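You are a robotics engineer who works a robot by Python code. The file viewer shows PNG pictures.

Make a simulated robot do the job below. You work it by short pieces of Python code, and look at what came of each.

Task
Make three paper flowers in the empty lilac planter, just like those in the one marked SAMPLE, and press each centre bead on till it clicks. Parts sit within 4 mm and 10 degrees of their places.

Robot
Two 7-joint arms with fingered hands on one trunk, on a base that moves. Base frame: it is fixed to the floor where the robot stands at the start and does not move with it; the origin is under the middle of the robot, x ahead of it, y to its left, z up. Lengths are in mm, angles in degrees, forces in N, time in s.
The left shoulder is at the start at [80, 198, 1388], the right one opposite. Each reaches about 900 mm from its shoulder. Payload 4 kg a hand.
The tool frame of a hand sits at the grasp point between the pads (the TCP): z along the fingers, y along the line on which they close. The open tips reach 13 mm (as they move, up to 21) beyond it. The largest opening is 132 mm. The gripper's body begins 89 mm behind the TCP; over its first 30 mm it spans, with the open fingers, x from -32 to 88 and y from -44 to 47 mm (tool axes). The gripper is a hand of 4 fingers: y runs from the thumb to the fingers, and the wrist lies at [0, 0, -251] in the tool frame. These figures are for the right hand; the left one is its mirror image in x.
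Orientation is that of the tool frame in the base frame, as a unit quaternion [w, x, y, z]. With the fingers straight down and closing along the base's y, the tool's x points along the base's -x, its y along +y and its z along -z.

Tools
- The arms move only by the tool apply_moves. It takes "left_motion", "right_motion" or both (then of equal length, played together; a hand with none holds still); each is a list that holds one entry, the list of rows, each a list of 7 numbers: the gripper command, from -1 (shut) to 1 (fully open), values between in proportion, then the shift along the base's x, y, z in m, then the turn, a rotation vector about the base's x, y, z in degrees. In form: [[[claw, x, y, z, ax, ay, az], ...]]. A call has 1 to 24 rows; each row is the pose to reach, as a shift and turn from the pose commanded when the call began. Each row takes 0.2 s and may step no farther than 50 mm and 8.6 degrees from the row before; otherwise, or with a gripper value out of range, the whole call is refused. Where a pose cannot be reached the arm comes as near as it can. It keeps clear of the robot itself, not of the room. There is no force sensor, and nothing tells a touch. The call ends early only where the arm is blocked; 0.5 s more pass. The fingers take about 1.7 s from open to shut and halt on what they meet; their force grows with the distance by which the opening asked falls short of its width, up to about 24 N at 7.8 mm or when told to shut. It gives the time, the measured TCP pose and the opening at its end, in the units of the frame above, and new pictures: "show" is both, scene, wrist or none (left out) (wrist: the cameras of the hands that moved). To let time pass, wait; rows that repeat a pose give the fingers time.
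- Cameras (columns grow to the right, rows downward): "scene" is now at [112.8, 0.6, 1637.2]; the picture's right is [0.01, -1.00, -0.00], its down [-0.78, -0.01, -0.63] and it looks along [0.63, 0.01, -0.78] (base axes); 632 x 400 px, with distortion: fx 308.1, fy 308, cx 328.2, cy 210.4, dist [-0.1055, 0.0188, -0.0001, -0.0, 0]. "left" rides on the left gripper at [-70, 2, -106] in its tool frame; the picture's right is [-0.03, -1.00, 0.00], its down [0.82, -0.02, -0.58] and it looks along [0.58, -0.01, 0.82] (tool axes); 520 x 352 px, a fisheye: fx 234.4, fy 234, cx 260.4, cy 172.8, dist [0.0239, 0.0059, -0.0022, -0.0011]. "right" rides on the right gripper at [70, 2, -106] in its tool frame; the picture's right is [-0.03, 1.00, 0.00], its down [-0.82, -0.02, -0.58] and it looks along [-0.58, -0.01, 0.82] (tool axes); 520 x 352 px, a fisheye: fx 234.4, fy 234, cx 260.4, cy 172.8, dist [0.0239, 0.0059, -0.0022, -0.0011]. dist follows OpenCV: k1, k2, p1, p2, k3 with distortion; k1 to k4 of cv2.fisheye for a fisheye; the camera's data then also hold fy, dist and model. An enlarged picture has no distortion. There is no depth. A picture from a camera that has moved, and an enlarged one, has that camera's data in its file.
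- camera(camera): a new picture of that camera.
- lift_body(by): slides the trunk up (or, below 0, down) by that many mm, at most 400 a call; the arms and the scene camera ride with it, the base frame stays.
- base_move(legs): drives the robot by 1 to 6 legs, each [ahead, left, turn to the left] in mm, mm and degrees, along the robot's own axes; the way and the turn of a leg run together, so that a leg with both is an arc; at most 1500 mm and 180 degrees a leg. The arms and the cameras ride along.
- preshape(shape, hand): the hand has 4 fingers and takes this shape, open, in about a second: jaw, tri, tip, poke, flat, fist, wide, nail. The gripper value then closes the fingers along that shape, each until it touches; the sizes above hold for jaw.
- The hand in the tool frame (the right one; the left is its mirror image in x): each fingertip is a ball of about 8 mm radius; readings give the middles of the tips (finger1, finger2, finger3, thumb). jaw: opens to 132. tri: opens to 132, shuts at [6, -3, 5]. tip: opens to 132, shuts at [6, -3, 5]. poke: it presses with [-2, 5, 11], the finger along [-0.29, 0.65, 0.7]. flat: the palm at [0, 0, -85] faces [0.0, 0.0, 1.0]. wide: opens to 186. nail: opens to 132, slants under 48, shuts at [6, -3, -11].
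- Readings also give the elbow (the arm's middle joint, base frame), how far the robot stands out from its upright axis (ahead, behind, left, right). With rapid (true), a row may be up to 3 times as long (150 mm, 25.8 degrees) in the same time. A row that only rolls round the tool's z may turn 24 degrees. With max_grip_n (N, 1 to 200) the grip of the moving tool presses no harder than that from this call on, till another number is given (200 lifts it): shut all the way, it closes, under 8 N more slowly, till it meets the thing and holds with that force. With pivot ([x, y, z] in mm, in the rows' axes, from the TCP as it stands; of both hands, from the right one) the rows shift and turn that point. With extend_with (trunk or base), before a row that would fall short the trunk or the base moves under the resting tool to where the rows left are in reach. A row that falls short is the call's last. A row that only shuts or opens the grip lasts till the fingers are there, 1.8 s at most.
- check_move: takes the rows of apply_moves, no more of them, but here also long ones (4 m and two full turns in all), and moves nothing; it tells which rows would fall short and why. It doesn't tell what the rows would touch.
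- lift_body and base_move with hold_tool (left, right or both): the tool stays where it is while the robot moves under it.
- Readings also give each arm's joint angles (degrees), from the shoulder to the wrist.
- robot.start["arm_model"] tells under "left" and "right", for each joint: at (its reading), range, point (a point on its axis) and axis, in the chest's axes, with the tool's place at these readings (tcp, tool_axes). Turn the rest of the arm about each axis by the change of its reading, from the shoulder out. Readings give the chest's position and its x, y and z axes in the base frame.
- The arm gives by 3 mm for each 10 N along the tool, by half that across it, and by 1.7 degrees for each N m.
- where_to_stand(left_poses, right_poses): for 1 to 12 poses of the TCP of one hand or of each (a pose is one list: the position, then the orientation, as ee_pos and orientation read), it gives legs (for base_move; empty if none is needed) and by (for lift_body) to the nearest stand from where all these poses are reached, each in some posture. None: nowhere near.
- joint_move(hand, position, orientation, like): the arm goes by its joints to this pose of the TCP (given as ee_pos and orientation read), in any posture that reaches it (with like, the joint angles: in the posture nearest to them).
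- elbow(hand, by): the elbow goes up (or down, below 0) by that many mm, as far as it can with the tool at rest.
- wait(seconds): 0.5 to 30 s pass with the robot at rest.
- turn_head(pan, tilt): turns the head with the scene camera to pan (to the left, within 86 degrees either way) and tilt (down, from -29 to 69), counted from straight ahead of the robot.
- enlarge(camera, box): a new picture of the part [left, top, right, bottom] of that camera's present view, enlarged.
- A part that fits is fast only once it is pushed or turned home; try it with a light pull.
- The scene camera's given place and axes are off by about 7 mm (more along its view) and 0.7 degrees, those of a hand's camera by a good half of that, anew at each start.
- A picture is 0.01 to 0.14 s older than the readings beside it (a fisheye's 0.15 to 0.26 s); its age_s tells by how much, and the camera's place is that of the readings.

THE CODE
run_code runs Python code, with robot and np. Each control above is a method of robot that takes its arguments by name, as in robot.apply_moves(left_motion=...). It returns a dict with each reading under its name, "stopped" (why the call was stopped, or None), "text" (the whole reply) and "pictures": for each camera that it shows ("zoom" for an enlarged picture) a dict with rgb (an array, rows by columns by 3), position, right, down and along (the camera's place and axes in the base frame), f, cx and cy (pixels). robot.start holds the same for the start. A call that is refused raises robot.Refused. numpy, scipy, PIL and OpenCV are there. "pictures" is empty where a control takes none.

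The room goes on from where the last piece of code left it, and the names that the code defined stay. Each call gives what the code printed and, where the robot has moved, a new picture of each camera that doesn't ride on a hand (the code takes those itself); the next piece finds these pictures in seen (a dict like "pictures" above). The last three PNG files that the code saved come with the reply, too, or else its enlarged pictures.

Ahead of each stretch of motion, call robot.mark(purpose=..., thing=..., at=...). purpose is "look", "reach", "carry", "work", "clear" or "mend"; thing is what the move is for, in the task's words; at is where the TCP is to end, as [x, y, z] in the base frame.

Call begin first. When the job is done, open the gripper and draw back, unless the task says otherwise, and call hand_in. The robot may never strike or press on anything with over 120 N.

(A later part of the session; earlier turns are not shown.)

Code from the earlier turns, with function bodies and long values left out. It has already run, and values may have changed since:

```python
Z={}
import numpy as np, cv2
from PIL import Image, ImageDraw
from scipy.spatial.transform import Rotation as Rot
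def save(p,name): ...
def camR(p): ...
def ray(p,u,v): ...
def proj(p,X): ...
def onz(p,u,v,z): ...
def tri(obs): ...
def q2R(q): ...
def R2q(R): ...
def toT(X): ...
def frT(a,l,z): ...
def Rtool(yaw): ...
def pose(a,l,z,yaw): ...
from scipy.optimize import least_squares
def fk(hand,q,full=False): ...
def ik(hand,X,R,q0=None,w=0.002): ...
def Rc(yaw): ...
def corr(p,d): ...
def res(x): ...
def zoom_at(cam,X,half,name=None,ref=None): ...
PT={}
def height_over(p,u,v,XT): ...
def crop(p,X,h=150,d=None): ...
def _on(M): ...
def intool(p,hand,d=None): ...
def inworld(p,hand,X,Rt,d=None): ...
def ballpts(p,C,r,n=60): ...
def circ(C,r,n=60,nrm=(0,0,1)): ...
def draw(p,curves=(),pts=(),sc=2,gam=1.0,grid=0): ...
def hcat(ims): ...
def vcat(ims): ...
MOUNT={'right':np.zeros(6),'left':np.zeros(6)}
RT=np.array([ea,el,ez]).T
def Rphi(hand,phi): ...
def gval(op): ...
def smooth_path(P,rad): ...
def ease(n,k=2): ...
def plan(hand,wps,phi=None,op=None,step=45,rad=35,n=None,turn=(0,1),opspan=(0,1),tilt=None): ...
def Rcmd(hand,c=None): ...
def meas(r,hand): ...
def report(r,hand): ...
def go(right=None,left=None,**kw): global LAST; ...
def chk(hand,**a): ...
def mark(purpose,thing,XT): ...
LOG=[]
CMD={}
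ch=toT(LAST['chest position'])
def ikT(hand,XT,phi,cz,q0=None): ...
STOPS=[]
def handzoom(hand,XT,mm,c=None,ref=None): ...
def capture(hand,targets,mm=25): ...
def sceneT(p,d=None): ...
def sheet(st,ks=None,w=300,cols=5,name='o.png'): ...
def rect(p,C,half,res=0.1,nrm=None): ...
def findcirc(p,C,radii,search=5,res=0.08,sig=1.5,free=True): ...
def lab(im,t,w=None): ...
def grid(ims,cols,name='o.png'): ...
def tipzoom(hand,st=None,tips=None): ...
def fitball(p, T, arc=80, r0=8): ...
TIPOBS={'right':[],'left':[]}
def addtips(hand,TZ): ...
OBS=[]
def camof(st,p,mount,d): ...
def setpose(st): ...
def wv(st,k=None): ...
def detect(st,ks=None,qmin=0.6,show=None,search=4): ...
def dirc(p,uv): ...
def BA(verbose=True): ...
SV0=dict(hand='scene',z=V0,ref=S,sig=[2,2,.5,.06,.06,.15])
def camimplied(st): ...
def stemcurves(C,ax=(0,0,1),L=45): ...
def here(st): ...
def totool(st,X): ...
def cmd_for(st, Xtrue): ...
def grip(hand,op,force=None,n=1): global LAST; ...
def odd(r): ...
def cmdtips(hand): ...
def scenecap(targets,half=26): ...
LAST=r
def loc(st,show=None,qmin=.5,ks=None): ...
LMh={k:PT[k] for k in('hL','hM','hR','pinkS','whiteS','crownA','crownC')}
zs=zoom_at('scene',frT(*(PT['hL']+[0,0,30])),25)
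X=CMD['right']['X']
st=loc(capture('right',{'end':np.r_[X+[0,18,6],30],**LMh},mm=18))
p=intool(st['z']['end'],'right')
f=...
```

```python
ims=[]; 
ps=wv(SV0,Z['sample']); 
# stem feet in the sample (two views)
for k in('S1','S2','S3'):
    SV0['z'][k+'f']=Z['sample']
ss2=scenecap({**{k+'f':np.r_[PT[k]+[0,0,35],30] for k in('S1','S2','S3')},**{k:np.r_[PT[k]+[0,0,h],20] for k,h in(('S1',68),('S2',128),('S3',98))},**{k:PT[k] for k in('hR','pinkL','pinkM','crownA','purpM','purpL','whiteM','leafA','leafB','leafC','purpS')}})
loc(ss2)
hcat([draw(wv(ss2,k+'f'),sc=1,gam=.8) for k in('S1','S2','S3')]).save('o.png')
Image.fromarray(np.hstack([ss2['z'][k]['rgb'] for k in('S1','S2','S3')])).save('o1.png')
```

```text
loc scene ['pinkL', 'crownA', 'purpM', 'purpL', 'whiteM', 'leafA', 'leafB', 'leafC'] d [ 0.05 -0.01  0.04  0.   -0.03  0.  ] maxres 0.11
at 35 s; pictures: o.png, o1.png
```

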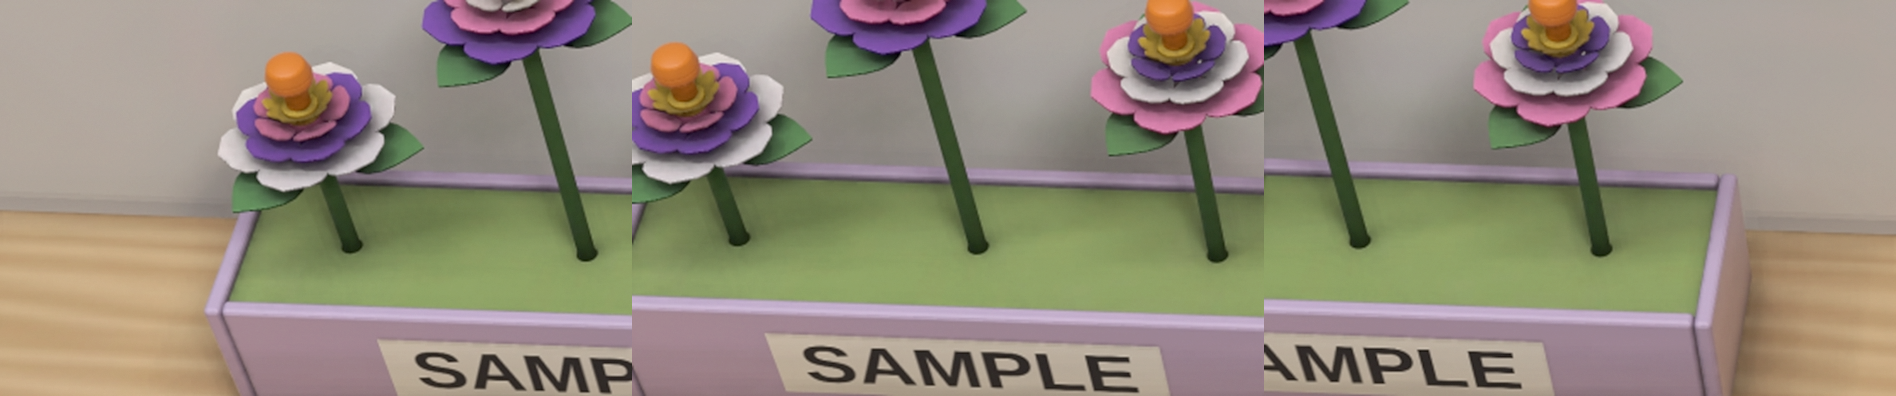

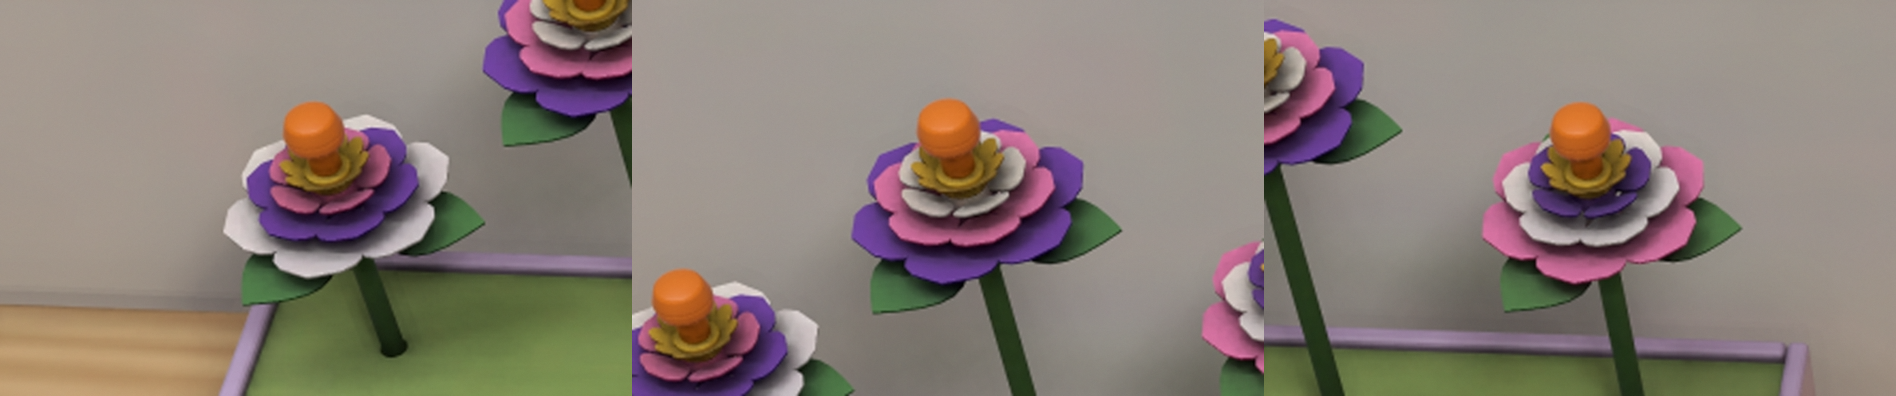

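```python
F,e=tri([(wv(SV0,'S1'),339,346),(wv(ss2,'S1'),394,347)]); print('foot',F,e)
for k,a,b in [('S1',(312,122),(313,130)),('S2',(317,120),(316,127)),('S3',(317,124),(316,131))]:
    print(k,'bead',*tri([(wv(SV0,k),*a),(wv(ss2,k),*b)]))
for k,a,b in [('S1',(431,236),(485,223)),('S1',(229,261),(242,304)),('S2',(439,240),(490,230)),('S2',(227,266),(239,313)),('S3',(434,239),(478,228)),('S3',(226,267),(240,311))]:
    X,e=tri([(wv(SV0,k),*a),(wv(ss2,k),*b)]); print(k,'leaf',X,e)
def toprect(p,C,half,res,t='',ang=True):
    im=Image.fromarray(rect(p,C,half,res)); D=ImageDraw.Draw(im); n=im.size[0]/2
    if ang:
        for a in range(0,360,30):
            d=np.array([-np.sin(np.radians(a)),-np.cos(np.radians(a))]); D.line([*(n+d*n*.9),*(n+d*n)],fill='yellow'); D.text(tuple(n+d*n*.84-[7,5]),str(a),fill='yellow')
    return lab(im,t)
ims=[]
for k in('leafA','leafB','leafC'): ims.append(toprect(wv(ss2,k),PT[k]-[0,0,4],45,.22,k))
for k in('pinkL','purpL'): ims.append(toprect(wv(ss2,k),PT[k]+[0,0,3],45,.22,k))
ims.append(toprect(wv(SV0,'whiteL'),PT['whiteL']+[0,0,3],45,.22,'whiteL'))
for k in('purpM','whiteM'): ims.append(toprect(wv(ss2,k),PT[k]+[0,0,3],45,.22,k))
ims.append(toprect(wv(SV0,'pinkM'),PT['pinkM']+[0,0,3],45,.22,'pinkM'))
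grid(ims,3)
```

```text
foot [1051.35  508.33  869.6 ] [0.1, 0.1]
S1 bead [1048.93  506.97  952.83] [0.07, 0.07]
S2 bead [1051.47  428.51 1010.2 ] [0.02, 0.02]
S3 bead [1051.6   348.88  979.22] [0.08, 0.08]
S1 leaf [1051.88  472.85  917.85] [0.14, 0.14]
S1 leaf [1021.98  527.3   917.27] [0.25, 0.25]
S2 leaf [1050.26  392.35  978.99] [0.14, 0.14]
S2 leaf [1020.31  446.94  978.21] [0.25, 0.25]
S3 leaf [1049.36  312.43  949.45] [0.24, 0.24]
S3 leaf [1020.85  367.24  947.18] [0.09, 0.09]
at 35 s; pictures: o.png
```

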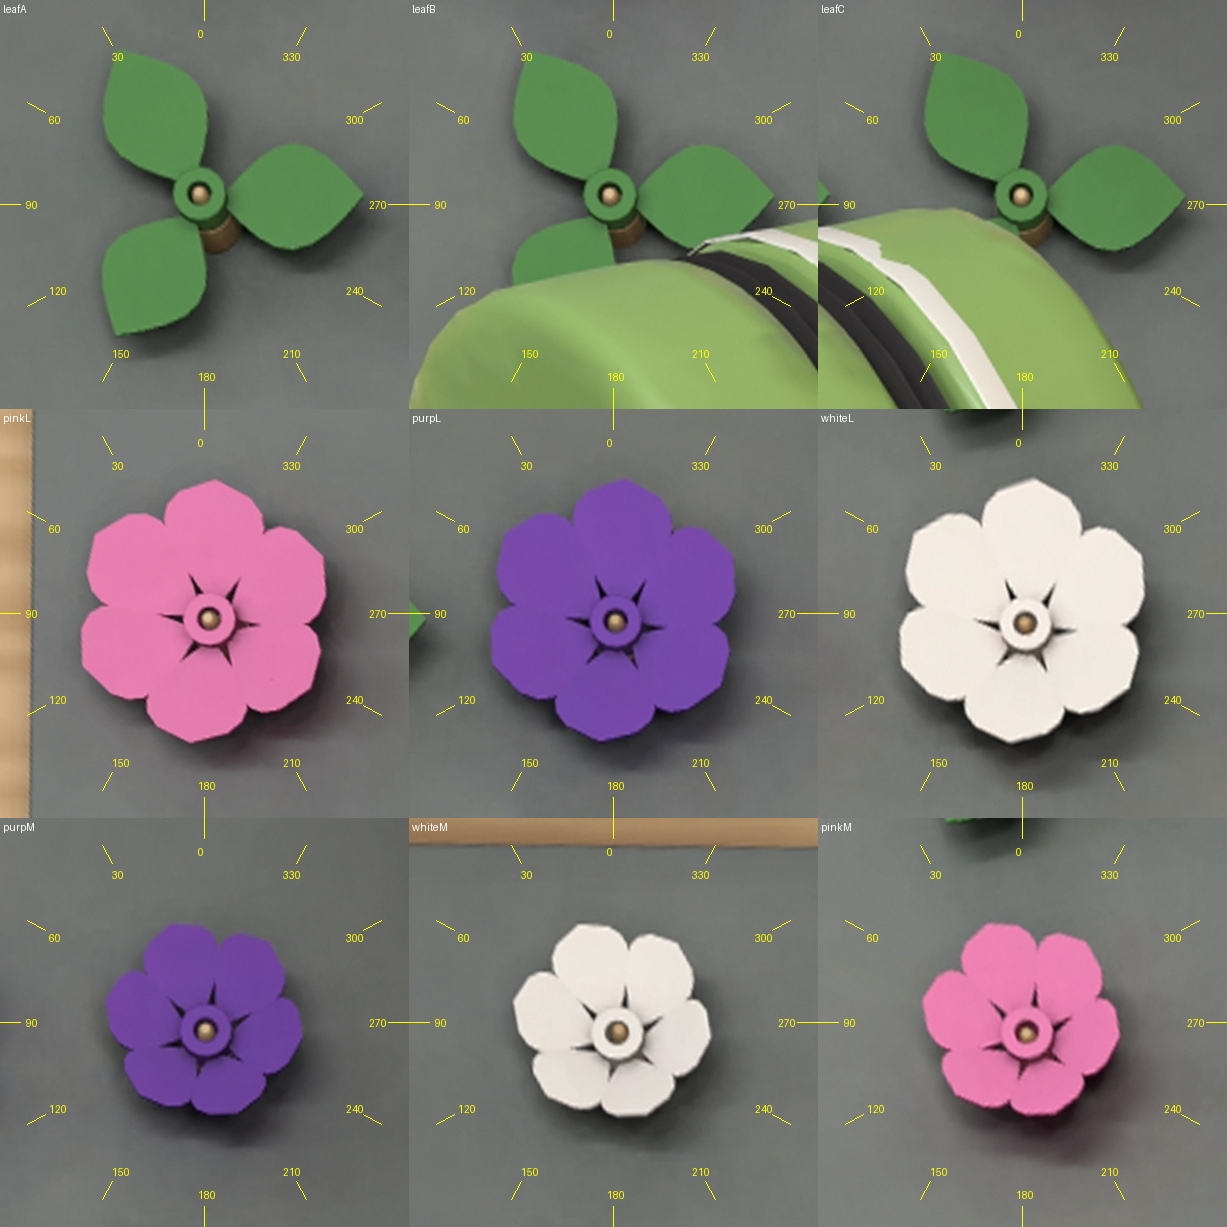

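```python
X=CMD['right']['X']
mark('clear','short stem',(700,-70,1000))
go(right=dict(wps=[X+[0,0,-2]],op=24))
print(CMD['left'])
for q in [ikT('left',(777.7,169,890),90,1335),ikT('left',(777.7,169,844),90,1335),ikT('left',(719.6,43,990),90,1335)]: print(q)
go(right=dict(wps=[X+[0,-30,15],(700,-70,1000)],op=40))
qn,e=ikT('right',(680,-190,985),135,1335,q0=[20,-30,70,80,110,155,80]); print(qn,e)
q0=np.array(LAST['right_joint angles'])
for t in np.linspace(0,1,6): 
    x,R=fk('right',q0+(qn-q0)*t); print(x+[ch[0],ch[1],LAST['chest position'][2]],R[2,2])
```

```text
right t 35.5 cmd [720.95  61.44 910.13] phi 90 read-cmd [-1.03  0.61 -0.23] fk-cmd [-1.53  0.43  0.22] rot [ 0.16  0.02 -0.12] gap 8.6 chest z 1400.7 stopped None
   q [-16.2, 26.0, -22.2, 107.5, 122.7, 144.6, 140.0] tips [[17.9, 11.5, 6.0], [-17.6, 10.1, 4.4], [-18.0, -9.8, 5.2], [17.7, -12.4, 5.1]]
{'X': array([545.95, 203.41, 936.8 ]), 'phi': np.float64(1.1258468545182723), 'op': 132, 'tilt': array([0., 0., 0.])}
(array([-20.,  12.,  39.,  54., 131., 134., -30.]), np.float64(0.0))
(array([-20.,  13.,  35.,  51., 138., 122., -23.]), np.float64(0.0))
(array([-36.,  16.,  48.,  54., 108., 162., -37.]), np.float64(0.0))
right t 38.1 cmd [ 700.  -70. 1000.] phi 90 read-cmd [  6.44  13.92 -14.1 ] fk-cmd [  4.16  13.6  -12.2 ] rot [ 0.21 -3.16 -0.12] gap 40.3 chest z 1433.8 stopped None
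   q [0.2, 23.4, -27.5, 125.7, 104.9, 165.1, 105.8] tips [[18.4, 27.8, 4.7], [-17.6, 28.2, 5.5], [-17.9, -28.0, 5.3], [18.4, -28.3, 4.9]]
[ 21. -26.  87.  55. 112. 157.  48.] 0.0
[700.44 -65.13 988.45] -0.9983099106403536
[708.81 -94.14 983.42] -0.998985322908349
[ 710.7  -123.66  991.46] -0.9994684289096224
[ 705.28 -152.38 1011.78] -0.9997835358307211
[ 692.14 -178.85 1043.05] -0.9999531995961187
[ 671.45 -201.57 1083.49] -0.9999981798608123
at 38 s; pictures: scene
```

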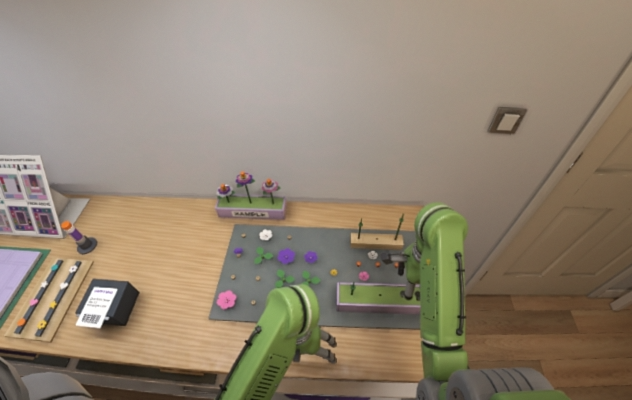

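```python
Tp=np.array([700,-190,965.])
mark('mend','right arm out of its cramped posture',Tp)
r=robot.joint_move(hand='right',position=[float(x) for x in frT(*Tp)],orientation=R2q(RT@Rphi('right',135)),like=[20,-18,72,62,115,152,52]); LAST=r
CMD['right']=dict(X=Tp,phi=135,op=40,tilt=np.zeros(3)); report(r,'right'); report(r,'left'); print(odd(r),r['trunk travel left (down, up)'])
ss=loc(scenecap({'stem':np.r_[PT['hL']+[0,0,40],26],**{k:PT[k] for k in('hL','hM','hR','pinkL','crownA','purpM','purpL','whiteM','leafA','pinkS','whiteS')}}),ks=['hM','hR','pinkL','crownA','purpM','purpL','whiteM','leafA','pinkS','whiteS'])
draw(wv(ss,'stem'),stemcurves(PT['hL']+[0,0,45]),sc=2).save('o.png')
```

```text
right t 41.1 cmd [ 700. -190.  965.] phi 135 read-cmd [-0.84  0.62  1.1 ] fk-cmd [-1.46  1.67  0.39] rot [-0.19  0.17  0.22] gap 40.0 chest z 1431.9 stopped None
   q [19.4, 26.8, -27.5, 117.1, 111.2, 157.9, 47.9] tips [[18.4, 27.8, 4.7], [-17.6, 28.2, 5.5], [-17.9, -28.0, 5.3], [18.4, -28.3, 4.9]]
left t 41.1 cmd [545.95 203.41 936.8 ] phi 1.1 read-cmd [0.18 0.47 0.  ] fk-cmd [-0.88  1.14  0.95] rot [-0.02  0.11  0.  ] gap 131.9 chest z 1431.9 stopped None
   q [-29.9, -22.5, 21.5, 113.0, 121.2, 146.3, -118.9] tips [[-18.0, 74.1, 5.5], [17.9, 74.2, 5.3], [17.7, -74.2, 5.0], [-18.0, -73.8, 4.8]]
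[] [-842.0, -3.0]
loc scene ['hM', 'hR', 'pinkL', 'crownA', 'purpM', 'purpL', 'whiteM', 'leafA', 'pinkS', 'whiteS'] d [ 0.32 -0.02 -0.06 -0.   -0.02  0.02] maxres 0.1
at 41 s; pictures: scene, o.png
```

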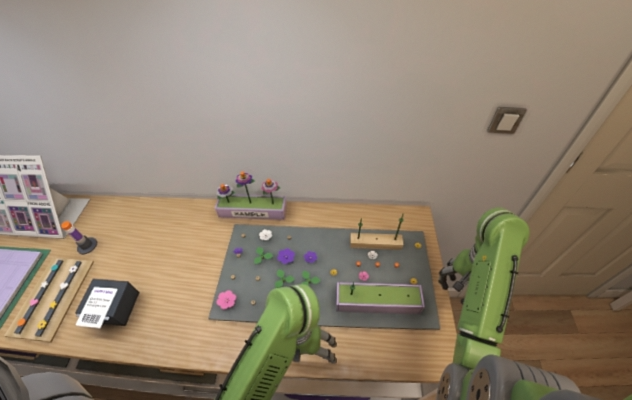

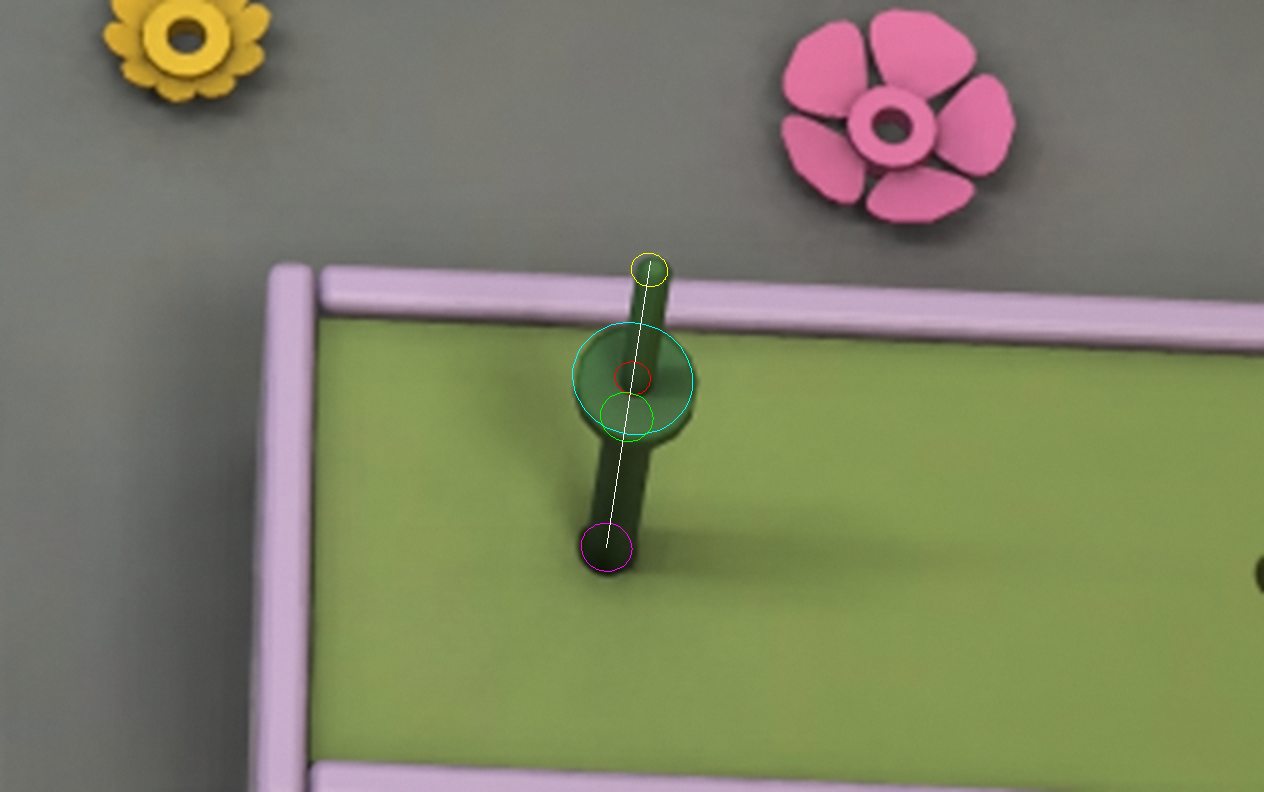

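```python
def selfmotion(hand,q,j3s):
    X,R=fk(hand,q); q=np.array(q,float)
    for j3 in j3s:
        def f(y):
            qq=np.r_[y[:2],j3,y[2:]]; x,r=fk(hand,qq); return np.r_[x-X,Rot.from_matrix(r@R.T).as_rotvec()*300]
        s=least_squares(f,np.r_[q[:2],q[3:]]); q=np.r_[s.x[:2],j3,s.x[2:]]
        P=fk(hand,q,True)[2]; print(q.round(0),'elbow z',round(P[3][2]+LAST['chest position'][2]),'j3 z',round(P[2][2]+LAST['chest position'][2]),round(s.cost,2))
selfmotion('right',LAST['right_joint angles'],[-27,-20,-12,0,15,30,50,70]); print(LAST['right_elbow'])
selfmotion('left',LAST['left_joint angles'],[21,40,60,80]); print(LAST['left_elbow'])
help(robot.joint_move) if hasattr(robot.joint_move,'__doc__') else None
```

```text
[ 19.  27. -27. 117. 111. 158.  48.] elbow z 1114 j3 z 1282 0.0
[ 19.  23. -20. 114. 110. 159.  47.] elbow z 1112 j3 z 1278 0.0
[ 19.  19. -12. 110. 109. 160.  46.] elbow z 1111 j3 z 1273 0.0
[ 19.  13.   0. 104. 111. 159.  47.] elbow z 1113 j3 z 1269 0.0
[ 19.   5.  15.  95. 114. 154.  51.] elbow z 1120 j3 z 1265 0.0
[ 19.  -2.  30.  85. 120. 148.  56.] elbow z 1133 j3 z 1264 0.0
[ 19. -12.  50.  70. 127. 138.  64.] elbow z 1158 j3 z 1268 0.0
[ 19. -20.  70.  52. 135. 126.  72.] elbow z 1193 j3 z 1275 0.0
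[381.1, -213.3, 1115.8]
[ -30.  -22.   21.  113.  121.  146. -119.] elbow z 1108 j3 z 1277 0.0
[ -30.  -33.   40.  101.  127.  138. -113.] elbow z 1129 j3 z 1291 0.0
[ -30.  -45.   60.   87.  134.  128. -106.] elbow z 1160 j3 z 1313 0.0
[-30. -57.  80.  72. 141. 116. -99.] elbow z 1200 j3 z 1340 0.0
[371.7, 252.3, 1109.0]
Help on function call in module __main__:

call(**given)
at 41 s; pictures: none, as the robot has not moved
```

```python
r=robot.elbow(hand='right',by=45); LAST=r; report(r,'right'); print(odd(r),r['right_elbow'])
```

```text
right t 43.4 cmd [ 700. -190.  965.] phi 135 read-cmd [0.36 0.76 2.2 ] fk-cmd [-0.53  1.81  2.33] rot [-0.19  0.17  0.22] gap 40.0 chest z 1431.9 stopped None
   q [19.3, 27.0, -27.5, 117.2, 110.4, 158.7, 47.2] tips [[18.4, 27.8, 4.7], [-17.6, 28.2, 5.5], [-17.9, -28.0, 5.3], [18.4, -28.3, 4.9]]
[] [380.4, -213.6, 1118.1]
at 43 s; pictures: scene
```

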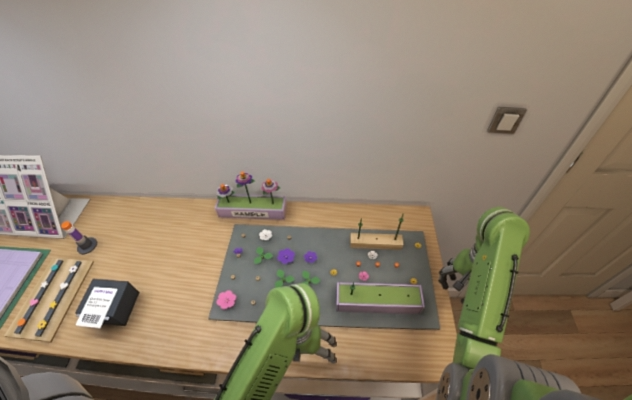

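```python
Tp=np.array([660,-190,1040.])
qn,e=ikT('right',Tp,135,1432,q0=[20,-30,75,75,112,157,50]); print(qn,e, ikT('right',Tp,135,1432,q0=[19,27,-26,117,110,158,47]))
mark('mend','right arm out of its cramped posture',Tp)
r=robot.joint_move(hand='right',position=[float(x) for x in frT(*Tp)],orientation=R2q(RT@Rphi('right',135)),like=[float(x) for x in qn]); LAST=r
CMD['right']=dict(X=Tp,phi=135,op=40,tilt=np.zeros(3)); report(r,'right'); report(r,'left'); print(odd(r),r['trunk travel left (down, up)'])
```

```text
[ 22. -26.  72.  69. 113. 156.  48.] 0.0 (array([ 22.,  18., -24., 131., 108., 162.,  42.]), np.float64(58.1))
right t 47.0 cmd [ 660. -190. 1040.] phi 135 read-cmd [ 22.38  -4.71 -56.9 ] fk-cmd [ 21.34  -2.63 -57.7 ] rot [-0.9  -2.13  0.12] gap 40.0 chest z 1431.9 stopped None
   q [20.8, 23.8, -27.5, 124.5, 104.5, 165.1, 39.8] tips [[18.4, 27.8, 4.7], [-17.6, 28.2, 5.5], [-17.9, -28.0, 5.3], [18.4, -28.3, 4.9]]
left t 47.0 cmd [545.95 203.41 936.8 ] phi 1.1 read-cmd [0.42 0.33 3.2 ] fk-cmd [-0.8   1.05  2.33] rot [-0.02  0.11  0.  ] gap 131.9 chest z 1431.9 stopped None
   q [-29.9, -22.6, 21.9, 112.9, 120.8, 146.8, -119.3] tips [[-18.0, 74.1, 5.5], [17.9, 74.2, 5.3], [17.7, -74.2, 5.0], [-18.0, -73.8, 4.8]]
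[] [-842.0, -3.0]
at 47 s; pictures: scene
```

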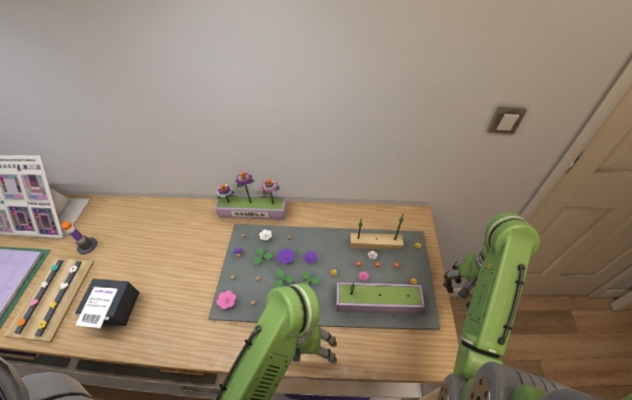

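```python
for t,c,r in LOG: print(t,r['chest position'][2],'L',r['left_joint angles'],round(r['left_ee_pos'][2]),'R',r['right_joint angles'],round(r['right_ee_pos'][2]))
print(LAST['text'])
print(cmdtips('right'))
```

```text
9.8 1390.3 L [-29.9, -55.1, 81.1, 85.8, 121.4, 146.0, -118.7] 987 R [-1.0, 14.6, 34.5, 69.1, 106.1, 163.9, 68.1] 1006
12.5 1392.8 L [-30.0, -54.9, 80.5, 86.1, 121.7, 145.6, -118.3] 987 R [-2.6, 57.9, -7.4, 42.1, 143.2, 112.9, 146.8] 949
13.9 1388.4 L [-30.0, -55.4, 81.4, 86.0, 121.2, 146.2, -118.8] 987 R [-2.4, 70.6, -14.3, 18.0, 154.2, 88.5, 157.6] 900
23.0 1334.7 L [-30.0, -56.0, 82.8, 85.5, 120.4, 147.3, -119.6] 937 R [-2.5, 66.2, -22.3, 48.1, 143.6, 112.1, 147.1] 891
25.4 1334.7 L [-30.0, -56.0, 82.8, 85.5, 120.4, 147.3, -119.6] 937 R [-2.5, 65.2, -21.9, 58.5, 135.2, 126.9, 138.7] 940
27.9 1399.9 L [-29.9, -45.0, 61.6, 91.3, 127.6, 137.9, -112.5] 937 R [-16.3, 30.4, -27.5, 115.9, 104.8, 165.1, 122.3] 950
29.9 1400.8 L [-29.9, -36.0, 47.1, 101.0, 120.9, 146.7, -119.2] 936 R [-16.3, 29.3, -25.3, 113.2, 109.4, 160.1, 126.9] 945
31.6 1400.8 L [-29.9, -36.0, 47.1, 101.0, 120.9, 146.7, -119.2] 936 R [-16.4, 27.7, -23.3, 110.3, 116.2, 152.5, 133.7] 930
33.3 1399.9 L [-29.9, -36.0, 47.1, 100.9, 120.9, 146.6, -119.2] 936 R [-16.3, 26.0, -22.3, 107.3, 123.6, 143.7, 140.9] 909
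34.6 1400.7 L [-29.9, -36.0, 47.2, 101.0, 120.9, 146.7, -119.2] 936 R [-16.3, 26.2, -22.3, 107.8, 122.0, 145.5, 139.4] 911
35.5 1400.7 L [-29.9, -36.0, 47.2, 101.0, 120.9, 146.7, -119.2] 936 R [-16.2, 26.0, -22.2, 107.5, 122.7, 144.6, 140.0] 910
38.1 1433.8 L [-29.9, -22.4, 21.2, 113.0, 121.5, 145.9, -118.6] 936 R [0.2, 23.4, -27.5, 125.7, 104.9, 165.1, 105.8] 986
time_s: 47.0
left_ee_pos: [581.6, 42.2, 940.0]
left_orientation: [-0.001, 0.132, 0.991, 0.0]
left_finger_gap: 131.9
left_shape: jaw
left_fingertips: [[-18.0, 74.1, 5.5], [17.9, 74.2, 5.3], [17.7, -74.2, 5.0], [-18.0, -73.8, 4.8]]
left_joint angles: [-29.9, -22.6, 21.9, 112.9, 120.8, 146.8, -119.3]
left_elbow: [373.0, 251.8, 1109.5]
right_ee_pos: [600.3, -378.4, 983.1]
right_orientation: [0.02, 0.509, 0.861, -0.003]
right_finger_gap: 40.0
right_shape: tri
right_fingertips: [[18.4, 27.8, 4.7], [-17.6, 28.2, 5.5], [-17.9, -28.0, 5.3], [18.4, -28.3, 4.9]]
right_joint angles: [20.8, 23.8, -27.5, 124.5, 104.5, 165.1, 39.8]
right_elbow: [363.4, -204.3, 1112.1]
trunk travel left (down, up): [-842.0, -3.0]
robot x, y, heading: [262.8, 64.7, -15.1]
stands out: [505.0, 275.0, 305.0, 399.0]
chest position: [265.4, 61.1, 1431.9]
chest axes: [[0.9649, -0.2625, -0.0014], [0.2625, 0.9649, 0.0006], [0.0012, -0.0009, 1.0]]
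head pan, tilt: [0.7, 50.8]
every row is in reach
right fingertips at the last pose, as now bent (base frame): [[596.0, -338.0, 1037.0], [613.0, -370.0, 1037.0], [564.0, -397.0, 1037.0], [547.0, -365.0, 1038.0]]
at 47 s; pictures: scene
```

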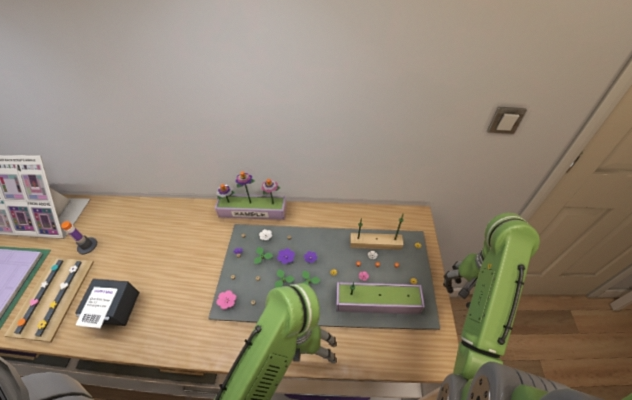

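```python
STL0=capture('left',{k:PT[k] for k in('hL','hM','pinkL','pinkM','whiteL','leafC','leafB')},mm=18)
mark('reach','first leaves',(777.7,169,844))
go(right=dict(wps=[(790,-215,987)]),left=dict(wps=[(777.7,169,977)],phi=90,op=34))
r=robot.elbow(hand='right',by=-200); LAST=r; report(r,'right'); print(odd(r),r['right_elbow'])
```

```text
right t 51.2 cmd [ 790. -215.  987.] phi 135 read-cmd [ 0.34 -1.17  6.  ] fk-cmd [-0.16 -1.19  6.33] rot [0.09 0.81 0.12] gap 40.1 chest z 1432.6 stopped None
   q [19.0, 44.0, -27.6, 96.4, 118.4, 149.5, 55.6] tips [[18.4, 27.8, 4.7], [-17.6, 28.2, 5.5], [-17.9, -28.0, 5.3], [18.4, -28.3, 4.9]]
left t 51.2 cmd [777.7 169.  977. ] phi 90 read-cmd [-1.92  0.97  0.1 ] fk-cmd [-2.64  1.57  0.43] rot [ 0.09 -0.07 -0.21] gap 32.7 chest z 1432.6 stopped None
   q [-20.4, 25.7, 4.6, 80.6, 123.0, 143.7, -37.6] tips [[-18.5, 24.7, 5.6], [17.7, 24.2, 5.1], [17.9, -24.9, 5.2], [-18.3, -25.1, 5.8]]
right t 51.8 cmd [ 790. -215.  987.] phi 135 read-cmd [-0.17 -1.21  4.7 ] fk-cmd [-0.8  -0.63  4.82] rot [-0.22  0.06  0.12] gap 40.1 chest z 1432.6 stopped None
   q [19.0, 43.1, -27.2, 97.1, 119.3, 148.5, 56.4] tips [[18.4, 27.8, 4.7], [-17.6, 28.2, 5.5], [-17.9, -28.0, 5.3], [18.4, -28.3, 4.9]]
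['right hand out of reach, approached as far as the arm can: row 1'] [453.2, -258.4, 1157.8]
at 52 s; pictures: scene
```

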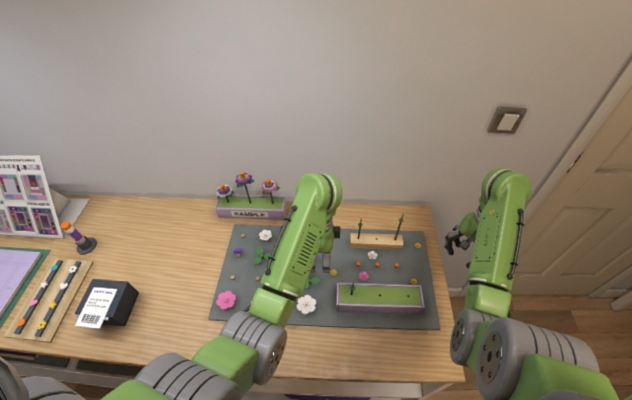

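```python
mark('mend','right arm out of its cramped posture',(790,-215,987))
r=robot.elbow(hand='right',by=-60); LAST=r; report(r,'right'); print(odd(r),r['right_elbow']); print(cmdtips('right'))
```

```text
right t 52.2 cmd [ 790. -215.  987.] phi 135 read-cmd [-0.27 -1.24  4.6 ] fk-cmd [-0.52 -0.72  5.34] rot [-0.19  0.17  0.12] gap 40.1 chest z 1432.6 stopped None
   q [19.0, 43.1, -27.2, 97.2, 119.3, 148.5, 56.4] tips [[18.4, 27.8, 4.7], [-17.6, 28.2, 5.5], [-17.9, -28.0, 5.3], [18.4, -28.3, 4.9]]
['right hand out of reach, approached as far as the arm can: row 1'] [453.2, -258.4, 1157.8]
every row is in reach
right fingertips at the last pose, as now bent (base frame): [[714.0, -399.0, 984.0], [731.0, -430.0, 984.0], [682.0, -457.0, 984.0], [665.0, -426.0, 985.0]]
at 52 s; pictures: scene
```

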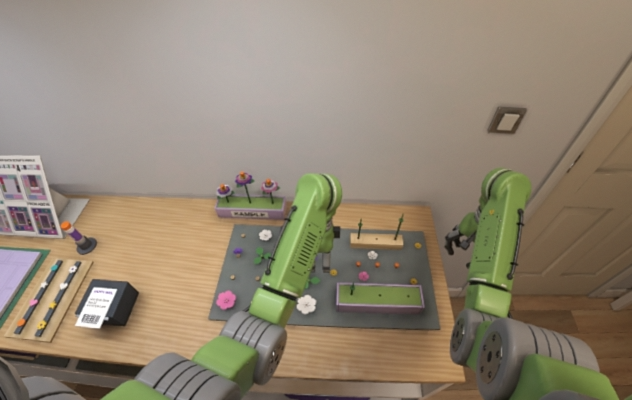

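```python
STL1=capture('left',{k:PT[k] for k in('hL','hM','hR','pinkM','whiteL','leafC','leafB','purpM','purpL','crownA','pinkS','whiteS','crownC')},mm=18)
TZL=tipzoom('left')
mark('reach','first leaves',(777.7,169,844))
r=robot.lift_body(by=-87); LAST=r
for h in CMD: CMD[h]=dict(CMD[h],X=CMD[h]['X']+[0,0,-87]); report(r,h)
print(odd(r),r['right_elbow'],r['left_elbow'],r['trunk travel left (down, up)']); print(cmdtips('right')); print(cmdtips('left'))
```

```text
right t 53.9 cmd [ 790. -215.  900.] phi 135 read-cmd [-0.58  0.54  6.6 ] fk-cmd [-2.16  0.28  5.51] rot [-0.22  0.06  0.12] gap 40.1 chest z 1345.8 stopped None
   q [18.9, 42.5, -26.1, 96.8, 119.1, 148.7, 56.3] tips [[18.4, 27.8, 4.7], [-17.6, 28.2, 5.5], [-17.9, -28.0, 5.3], [18.4, -28.3, 4.9]]
left t 53.9 cmd [777.7 169.  890. ] phi 90 read-cmd [-1.89  0.14  1.3 ] fk-cmd [-4.27  1.65  0.49] rot [ 0.    0.   -0.21] gap 32.8 chest z 1345.8 stopped None
   q [-20.4, 25.4, 5.3, 80.1, 123.2, 143.5, -37.4] tips [[-18.5, 24.7, 5.6], [17.7, 24.2, 5.1], [17.9, -24.9, 5.2], [-18.3, -25.1, 5.8]]
[] [450.1, -260.4, 1070.1] [547.1, 120.9, 1071.6] [-756.0, 84.0]
every row is in reach
right fingertips at the last pose, as now bent (base frame): [[713.0, -399.0, 900.0], [731.0, -431.0, 900.0], [681.0, -458.0, 900.0], [664.0, -426.0, 900.0]]
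every row is in reach
left fingertips at the last pose, as now bent (base frame): [[774.0, -31.0, 888.0], [765.0, -65.0, 888.0], [812.0, -79.0, 888.0], [822.0, -45.0, 887.0]]
at 54 s; pictures: scene, 407_zoom.png, 408_zoom.png, 409_zoom.png
```

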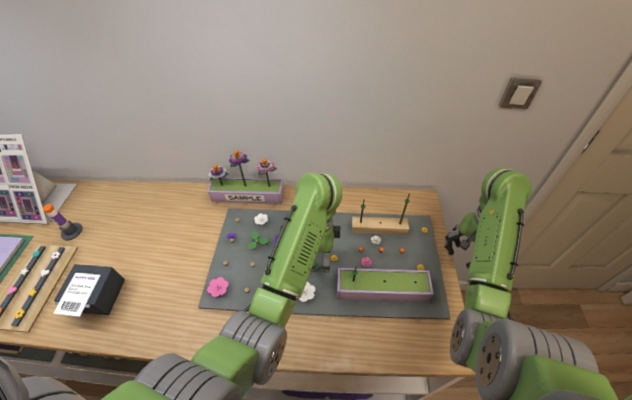

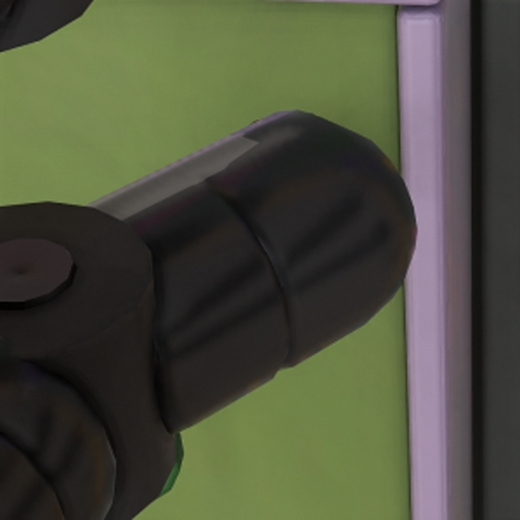

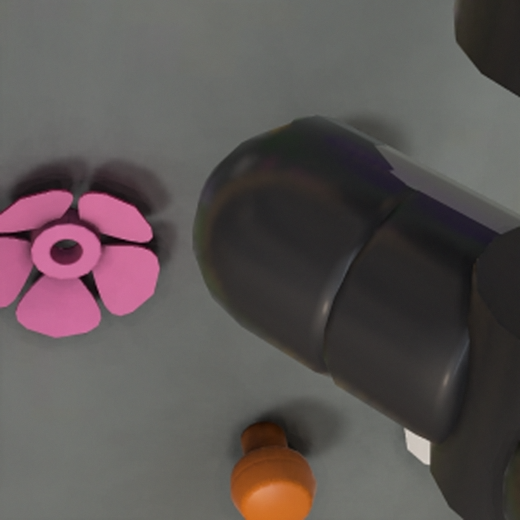

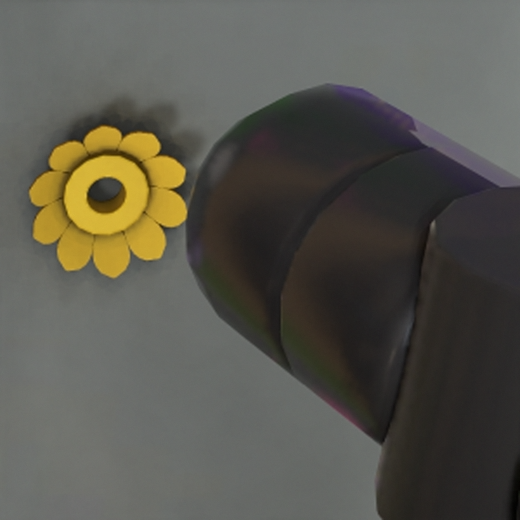

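```python
for h in CMD: CMD[h]=dict(CMD[h],X=meas(LAST,h)[0])
CMD['left']['X']=np.array([777.7,169,892.])
mark('mend','right arm out of its cramped posture',CMD['right']['X'])
r=robot.elbow(hand='right',by=-10); LAST=r; report(r,'right'); print(odd(r),r['right_elbow'])
selfmotion('right',LAST['right_joint angles'],[-26,-20,-12,0,15,30,50])
```

```text
right t 54.4 cmd [ 789.42 -214.46  906.6 ] phi 135 read-cmd [ 0.12 -0.07 -0.5 ] fk-cmd [-1.61 -0.11 -1.66] rot [-0.19  0.17  0.12] gap 40.1 chest z 1345.8 stopped None
   q [18.9, 42.5, -26.1, 96.7, 119.2, 148.6, 56.4] tips [[18.4, 27.8, 4.7], [-17.6, 28.2, 5.5], [-17.9, -28.0, 5.3], [18.4, -28.3, 4.9]]
[] [450.1, -260.4, 1070.1]
[ 19.  42. -26.  97. 119. 149.  56.] elbow z 1072 j3 z 1222 0.0
[ 19.  39. -20.  94. 119. 149.  56.] elbow z 1070 j3 z 1216 0.0
[ 19.  35. -12.  90. 118. 150.  55.] elbow z 1069 j3 z 1209 0.0
[ 19.  29.   0.  84. 119. 149.  56.] elbow z 1071 j3 z 1200 0.0
[ 19.  22.  15.  75. 122. 145.  59.] elbow z 1079 j3 z 1191 0.0
[ 19.  16.  30.  64. 126. 140.  63.] elbow z 1093 j3 z 1184 0.0
[ 19.   8.  50.  45. 133. 130.  70.] elbow z 1122 j3 z 1180 0.0
at 54 s; pictures: scene
```

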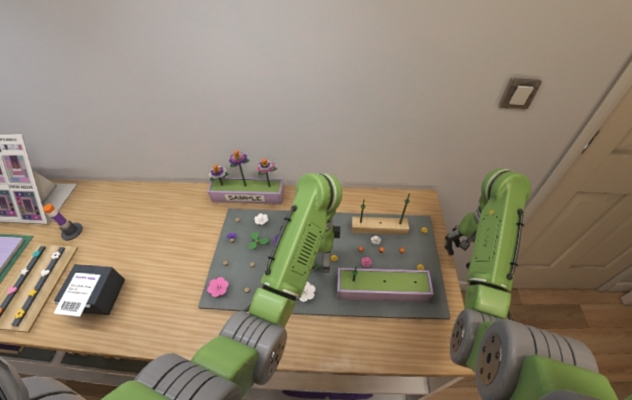

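```python
mark('reach','first leaves',(777.7,169,844))
r=robot.elbow(hand='left',by=40); LAST=r; report(r,'left'); print(odd(r),r['left_elbow'])
LL=('hL','hM','hR','pinkM','whiteL','leafC','leafB','purpM','purpL','crownA','pinkS','whiteS','crownC','leafA','pinkL')
st=capture('left',{**{k:PT[k] for k in LL},'big':np.r_[PT['leafC']+[0,-12,0],45]},mm=16)
def tipsnom(hand):
    y=CMD[hand]['op']/2+8; s=1 if hand=='right' else -1
    return np.array([[18*s,y,5],[-18*s,y,5],[-18*s,-y,5],[18*s,-y,5]])
TZ=tipzoom('left',tips=tipsnom('left')); ims=[]
for T,z in TZ+TZL:
    f=fitball(intool(z,'left'),T); print(T,f['C'],round(f['r'],2),round(f['rms'],3)); ims.append(lab(f['im'],'',250))
grid(ims,4,'o1.png')
sh=[]
for s_ in (STL0,STL1,st): detect(s_,[k for k in LL if k!='hL'],show=sh,search=7)
grid(sh,10)
Image.fromarray(st['ref']['rgb']).resize((1040,704),Image.LANCZOS).save('h.png')
```

```text
left t 55.6 cmd [777.7 169.  892. ] phi 90 read-cmd [-2.36  0.32 -0.7 ] fk-cmd [-2.57  1.87  0.41] rot [ 0.16  0.02 -0.21] gap 32.8 chest z 1346.0 stopped None
   q [-20.4, 9.1, 43.9, 50.6, 132.8, 130.0, -27.9] tips [[-18.5, 24.7, 5.6], [17.7, 24.2, 5.1], [17.9, -24.9, 5.2], [-18.3, -25.1, 5.8]]
[] [540.9, 122.8, 1109.5]
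[-18.  25.   5.] [-21.21  22.09   7.11] 8.16 0.055
[18. 25.  5.] [16.55 22.18  6.74] 8.6 0.104
[ 18. -25.   5.] [ 16.12 -28.99   5.52] 8.47 0.083
[-18. -25.   5.] [ -9.74 -42.73  -3.18] 27.18 0.4
[-18.5  24.7   5.6] [-21.1   22.05   7.34] 8.11 0.065
[17.7 24.2  5.1] [16.38 21.69  6.64] 8.27 0.057
[ 17.9 -24.9   5.2] [ 16.17 -28.72   5.65] 8.23 0.056
[-18.3 -25.1   5.8] [-17.5  -31.29   3.93] 12.86 0.269
at 56 s; pictures: scene, o1.png, o.png, h.png
```

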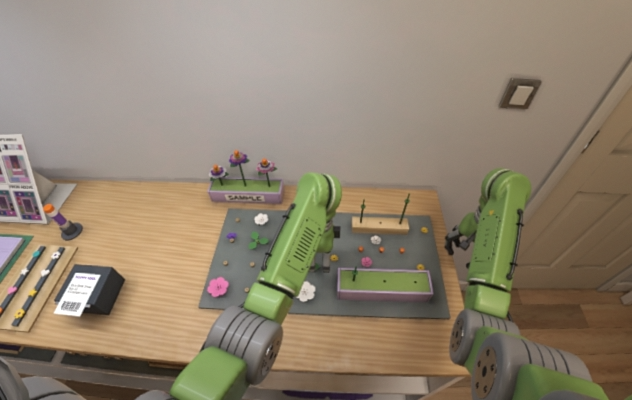

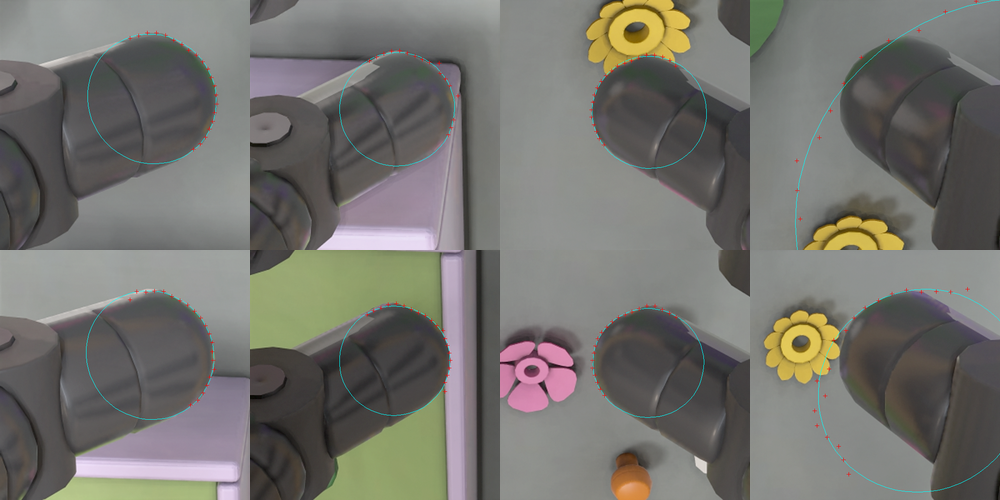

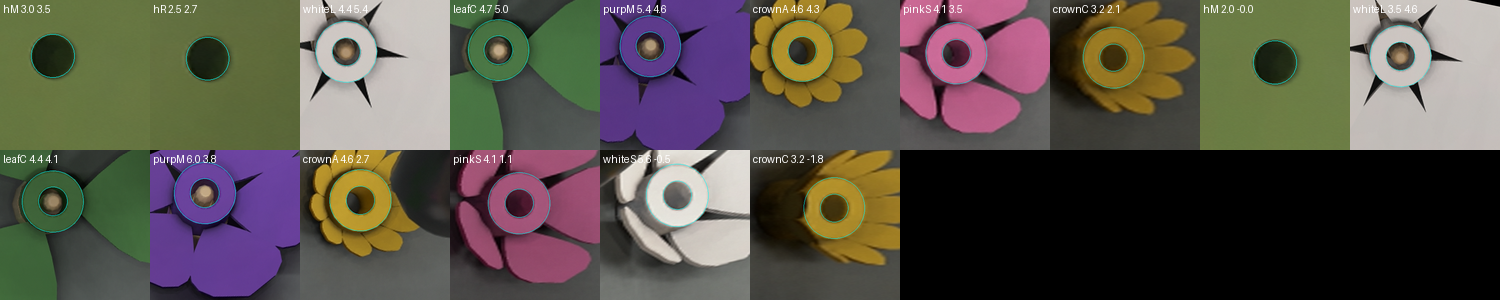

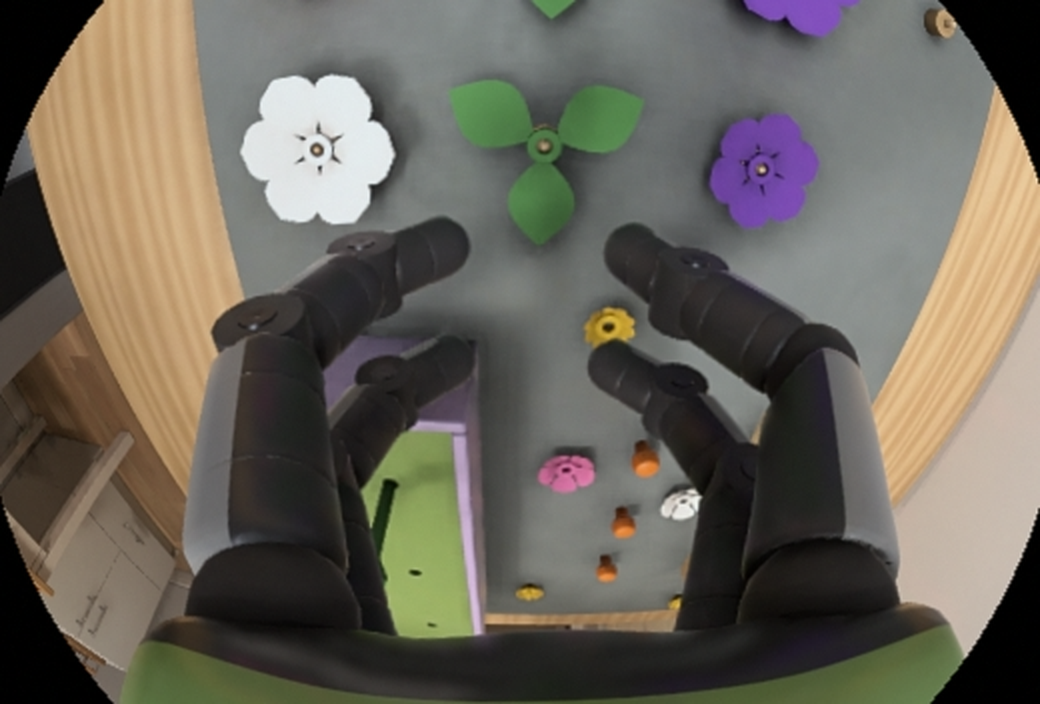

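```python
MOUNT['left']=np.array([3,3.2,0,0,0,0.])
TIPOBS['left']=[]
for T,z in TZ:
    T=np.array([T[0],np.sign(T[1])*24.7,5]); f=fitball(intool(z,'left'),T); print(T,f['C'],round(f['r'],2),round(f['rms'],3))
    if 7<f['r']<9: TIPOBS['left'].append((T,z,f['uv']))
OBS[:]=[o for o in OBS if o[0] is not STOPS[7] or True]
BA()
print(here(st)[0]-st['c']['X'],totool(st,PT['leafC']))
for X,z,uv in TIPOBS['left']:
    o,d=ray(intool(z,'left'),*uv); print(X,(o+d*((X-o)@d))-X)
hcat([toprect(wv(st,'big'),PT['leafC']-[0,0,1],42,.12,'leafC')]).save('o.png')
```

```text
[-18.   24.7   5. ] [-18.94  25.01   5.36] 8.04 0.066
[18.  24.7  5. ] [19.19 25.11  4.01] 9.7 0.193
[ 18.  -24.7   5. ] [ 18.34 -25.47   4.53] 8.36 0.078
[-18.  -24.7   5. ] [-18.7  -25.5    5.09] 7.98 0.036
cost 28.28280260697809 662
scene [-4.14 -4.44  1.53  0.42  0.33 -0.26]
right [ 0.23  0.67 -4.89 -0.29 -0.07  0.38]
left [ 4.8   2.99  2.1   0.07 -0.12 -0.27]
scene [ 0.12  0.13 -0.04 -0.01 -0.    0.01] 18 rms 0.05
scene [ 0.28  0.11  0.1  -0.01 -0.    0.  ] 15 rms 0.07
right [ 0.08 -0.58 -0.69  0.02 -0.01 -0.01] 9 rms 0.04
right [ 1.15  0.07 -0.67  0.04 -0.04  0.02] 7 rms 0.03
right [ 0.13  0.56 -1.49 -0.01  0.02 -0.01] 7 rms 0.03
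right [-0.16  0.03  0.85  0.    0.04 -0.02] 4 rms 0.02
right [ 0.34  0.07  1.67 -0.04  0.05 -0.04] 4 rms 0.03
right [ 0.    0.25 -0.56 -0.01 -0.02 -0.02] 4 rms 0.02
right [-2.24  0.65  2.05  0.08 -0.42 -0.01] 5 rms 0.04
scene [-0.38  0.1  -0.06  0.01  0.02 -0.01] 6 rms 0.07
right [ 0.25 -0.15  0.36 -0.   -0.    0.  ] 5 rms 0.01
right [-0.89  0.01 -0.11  0.01  0.07 -0.05] 5 rms 0.02
right [-0.01 -0.4  -0.52 -0.01  0.05  0.  ] 4 rms 0.02
right [-0.23 -0.33 -0.66 -0.03 -0.01  0.05] 6 rms 0.03
right [ 0.45 -0.22  0.92 -0.02 -0.01 -0.01] 6 rms 0.01
scene [ 0.04 -0.03  0.04  0.01 -0.01 -0.01] 8 rms 0.06
scene [ 0.18 -0.02 -0.01 -0.   -0.01  0.01] 10 rms 0.05
left [-0.06 -0.45  0.44  0.01 -0.01  0.02] 8 rms 0.01
left [-0.06  0.23 -0.36  0.01  0.05  0.01] 8 rms 0.02
colL [922.16 -67.09 962.08] 3 | colM [923.62  52.99 932.09] 4 | crownA [809.26 130.37 831.83] 13 | crownB [ 916.6  -146.49  831.83] 4 | crownC [ 785.41 -113.95  831.83] 6 | hL [719.9   79.86 877.03] 7 | hM [719.11  -0.04 877.03] 13 | hR [718.3  -79.97 877.04] 16 | leafA [857.77 360.31 839.79] 5 | leafB [779.04 283.14 839.78] 3 | leafC [778.26 205.22 839.81] 5 | pinkL [702.69 439.57 839.79] 4 | pinkM [701.62 283.93 839.79] 2 | pinkS [799.56  38.47 831.84] 17 | purpL [856.93 282.34 839.79] 5 | purpM [856.13 204.46 839.79] 7 | whiteL [700.37 205.88 839.79] 4 | whiteM [935.25 360.03 839.8 ] 5 | whiteS [875.04   7.01 831.84] 16 | 
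[-2.42  0.54 -1.06] [-35.58  -2.95  51.2 ]
[-18.   24.7   5. ] [-0.23  0.04  0.09]
[ 18.  -24.7   5. ] [ 0.3  -0.13 -0.26]
[-18.  -24.7   5. ] [-0.11 -0.    0.05]
at 56 s; pictures: o.png
```

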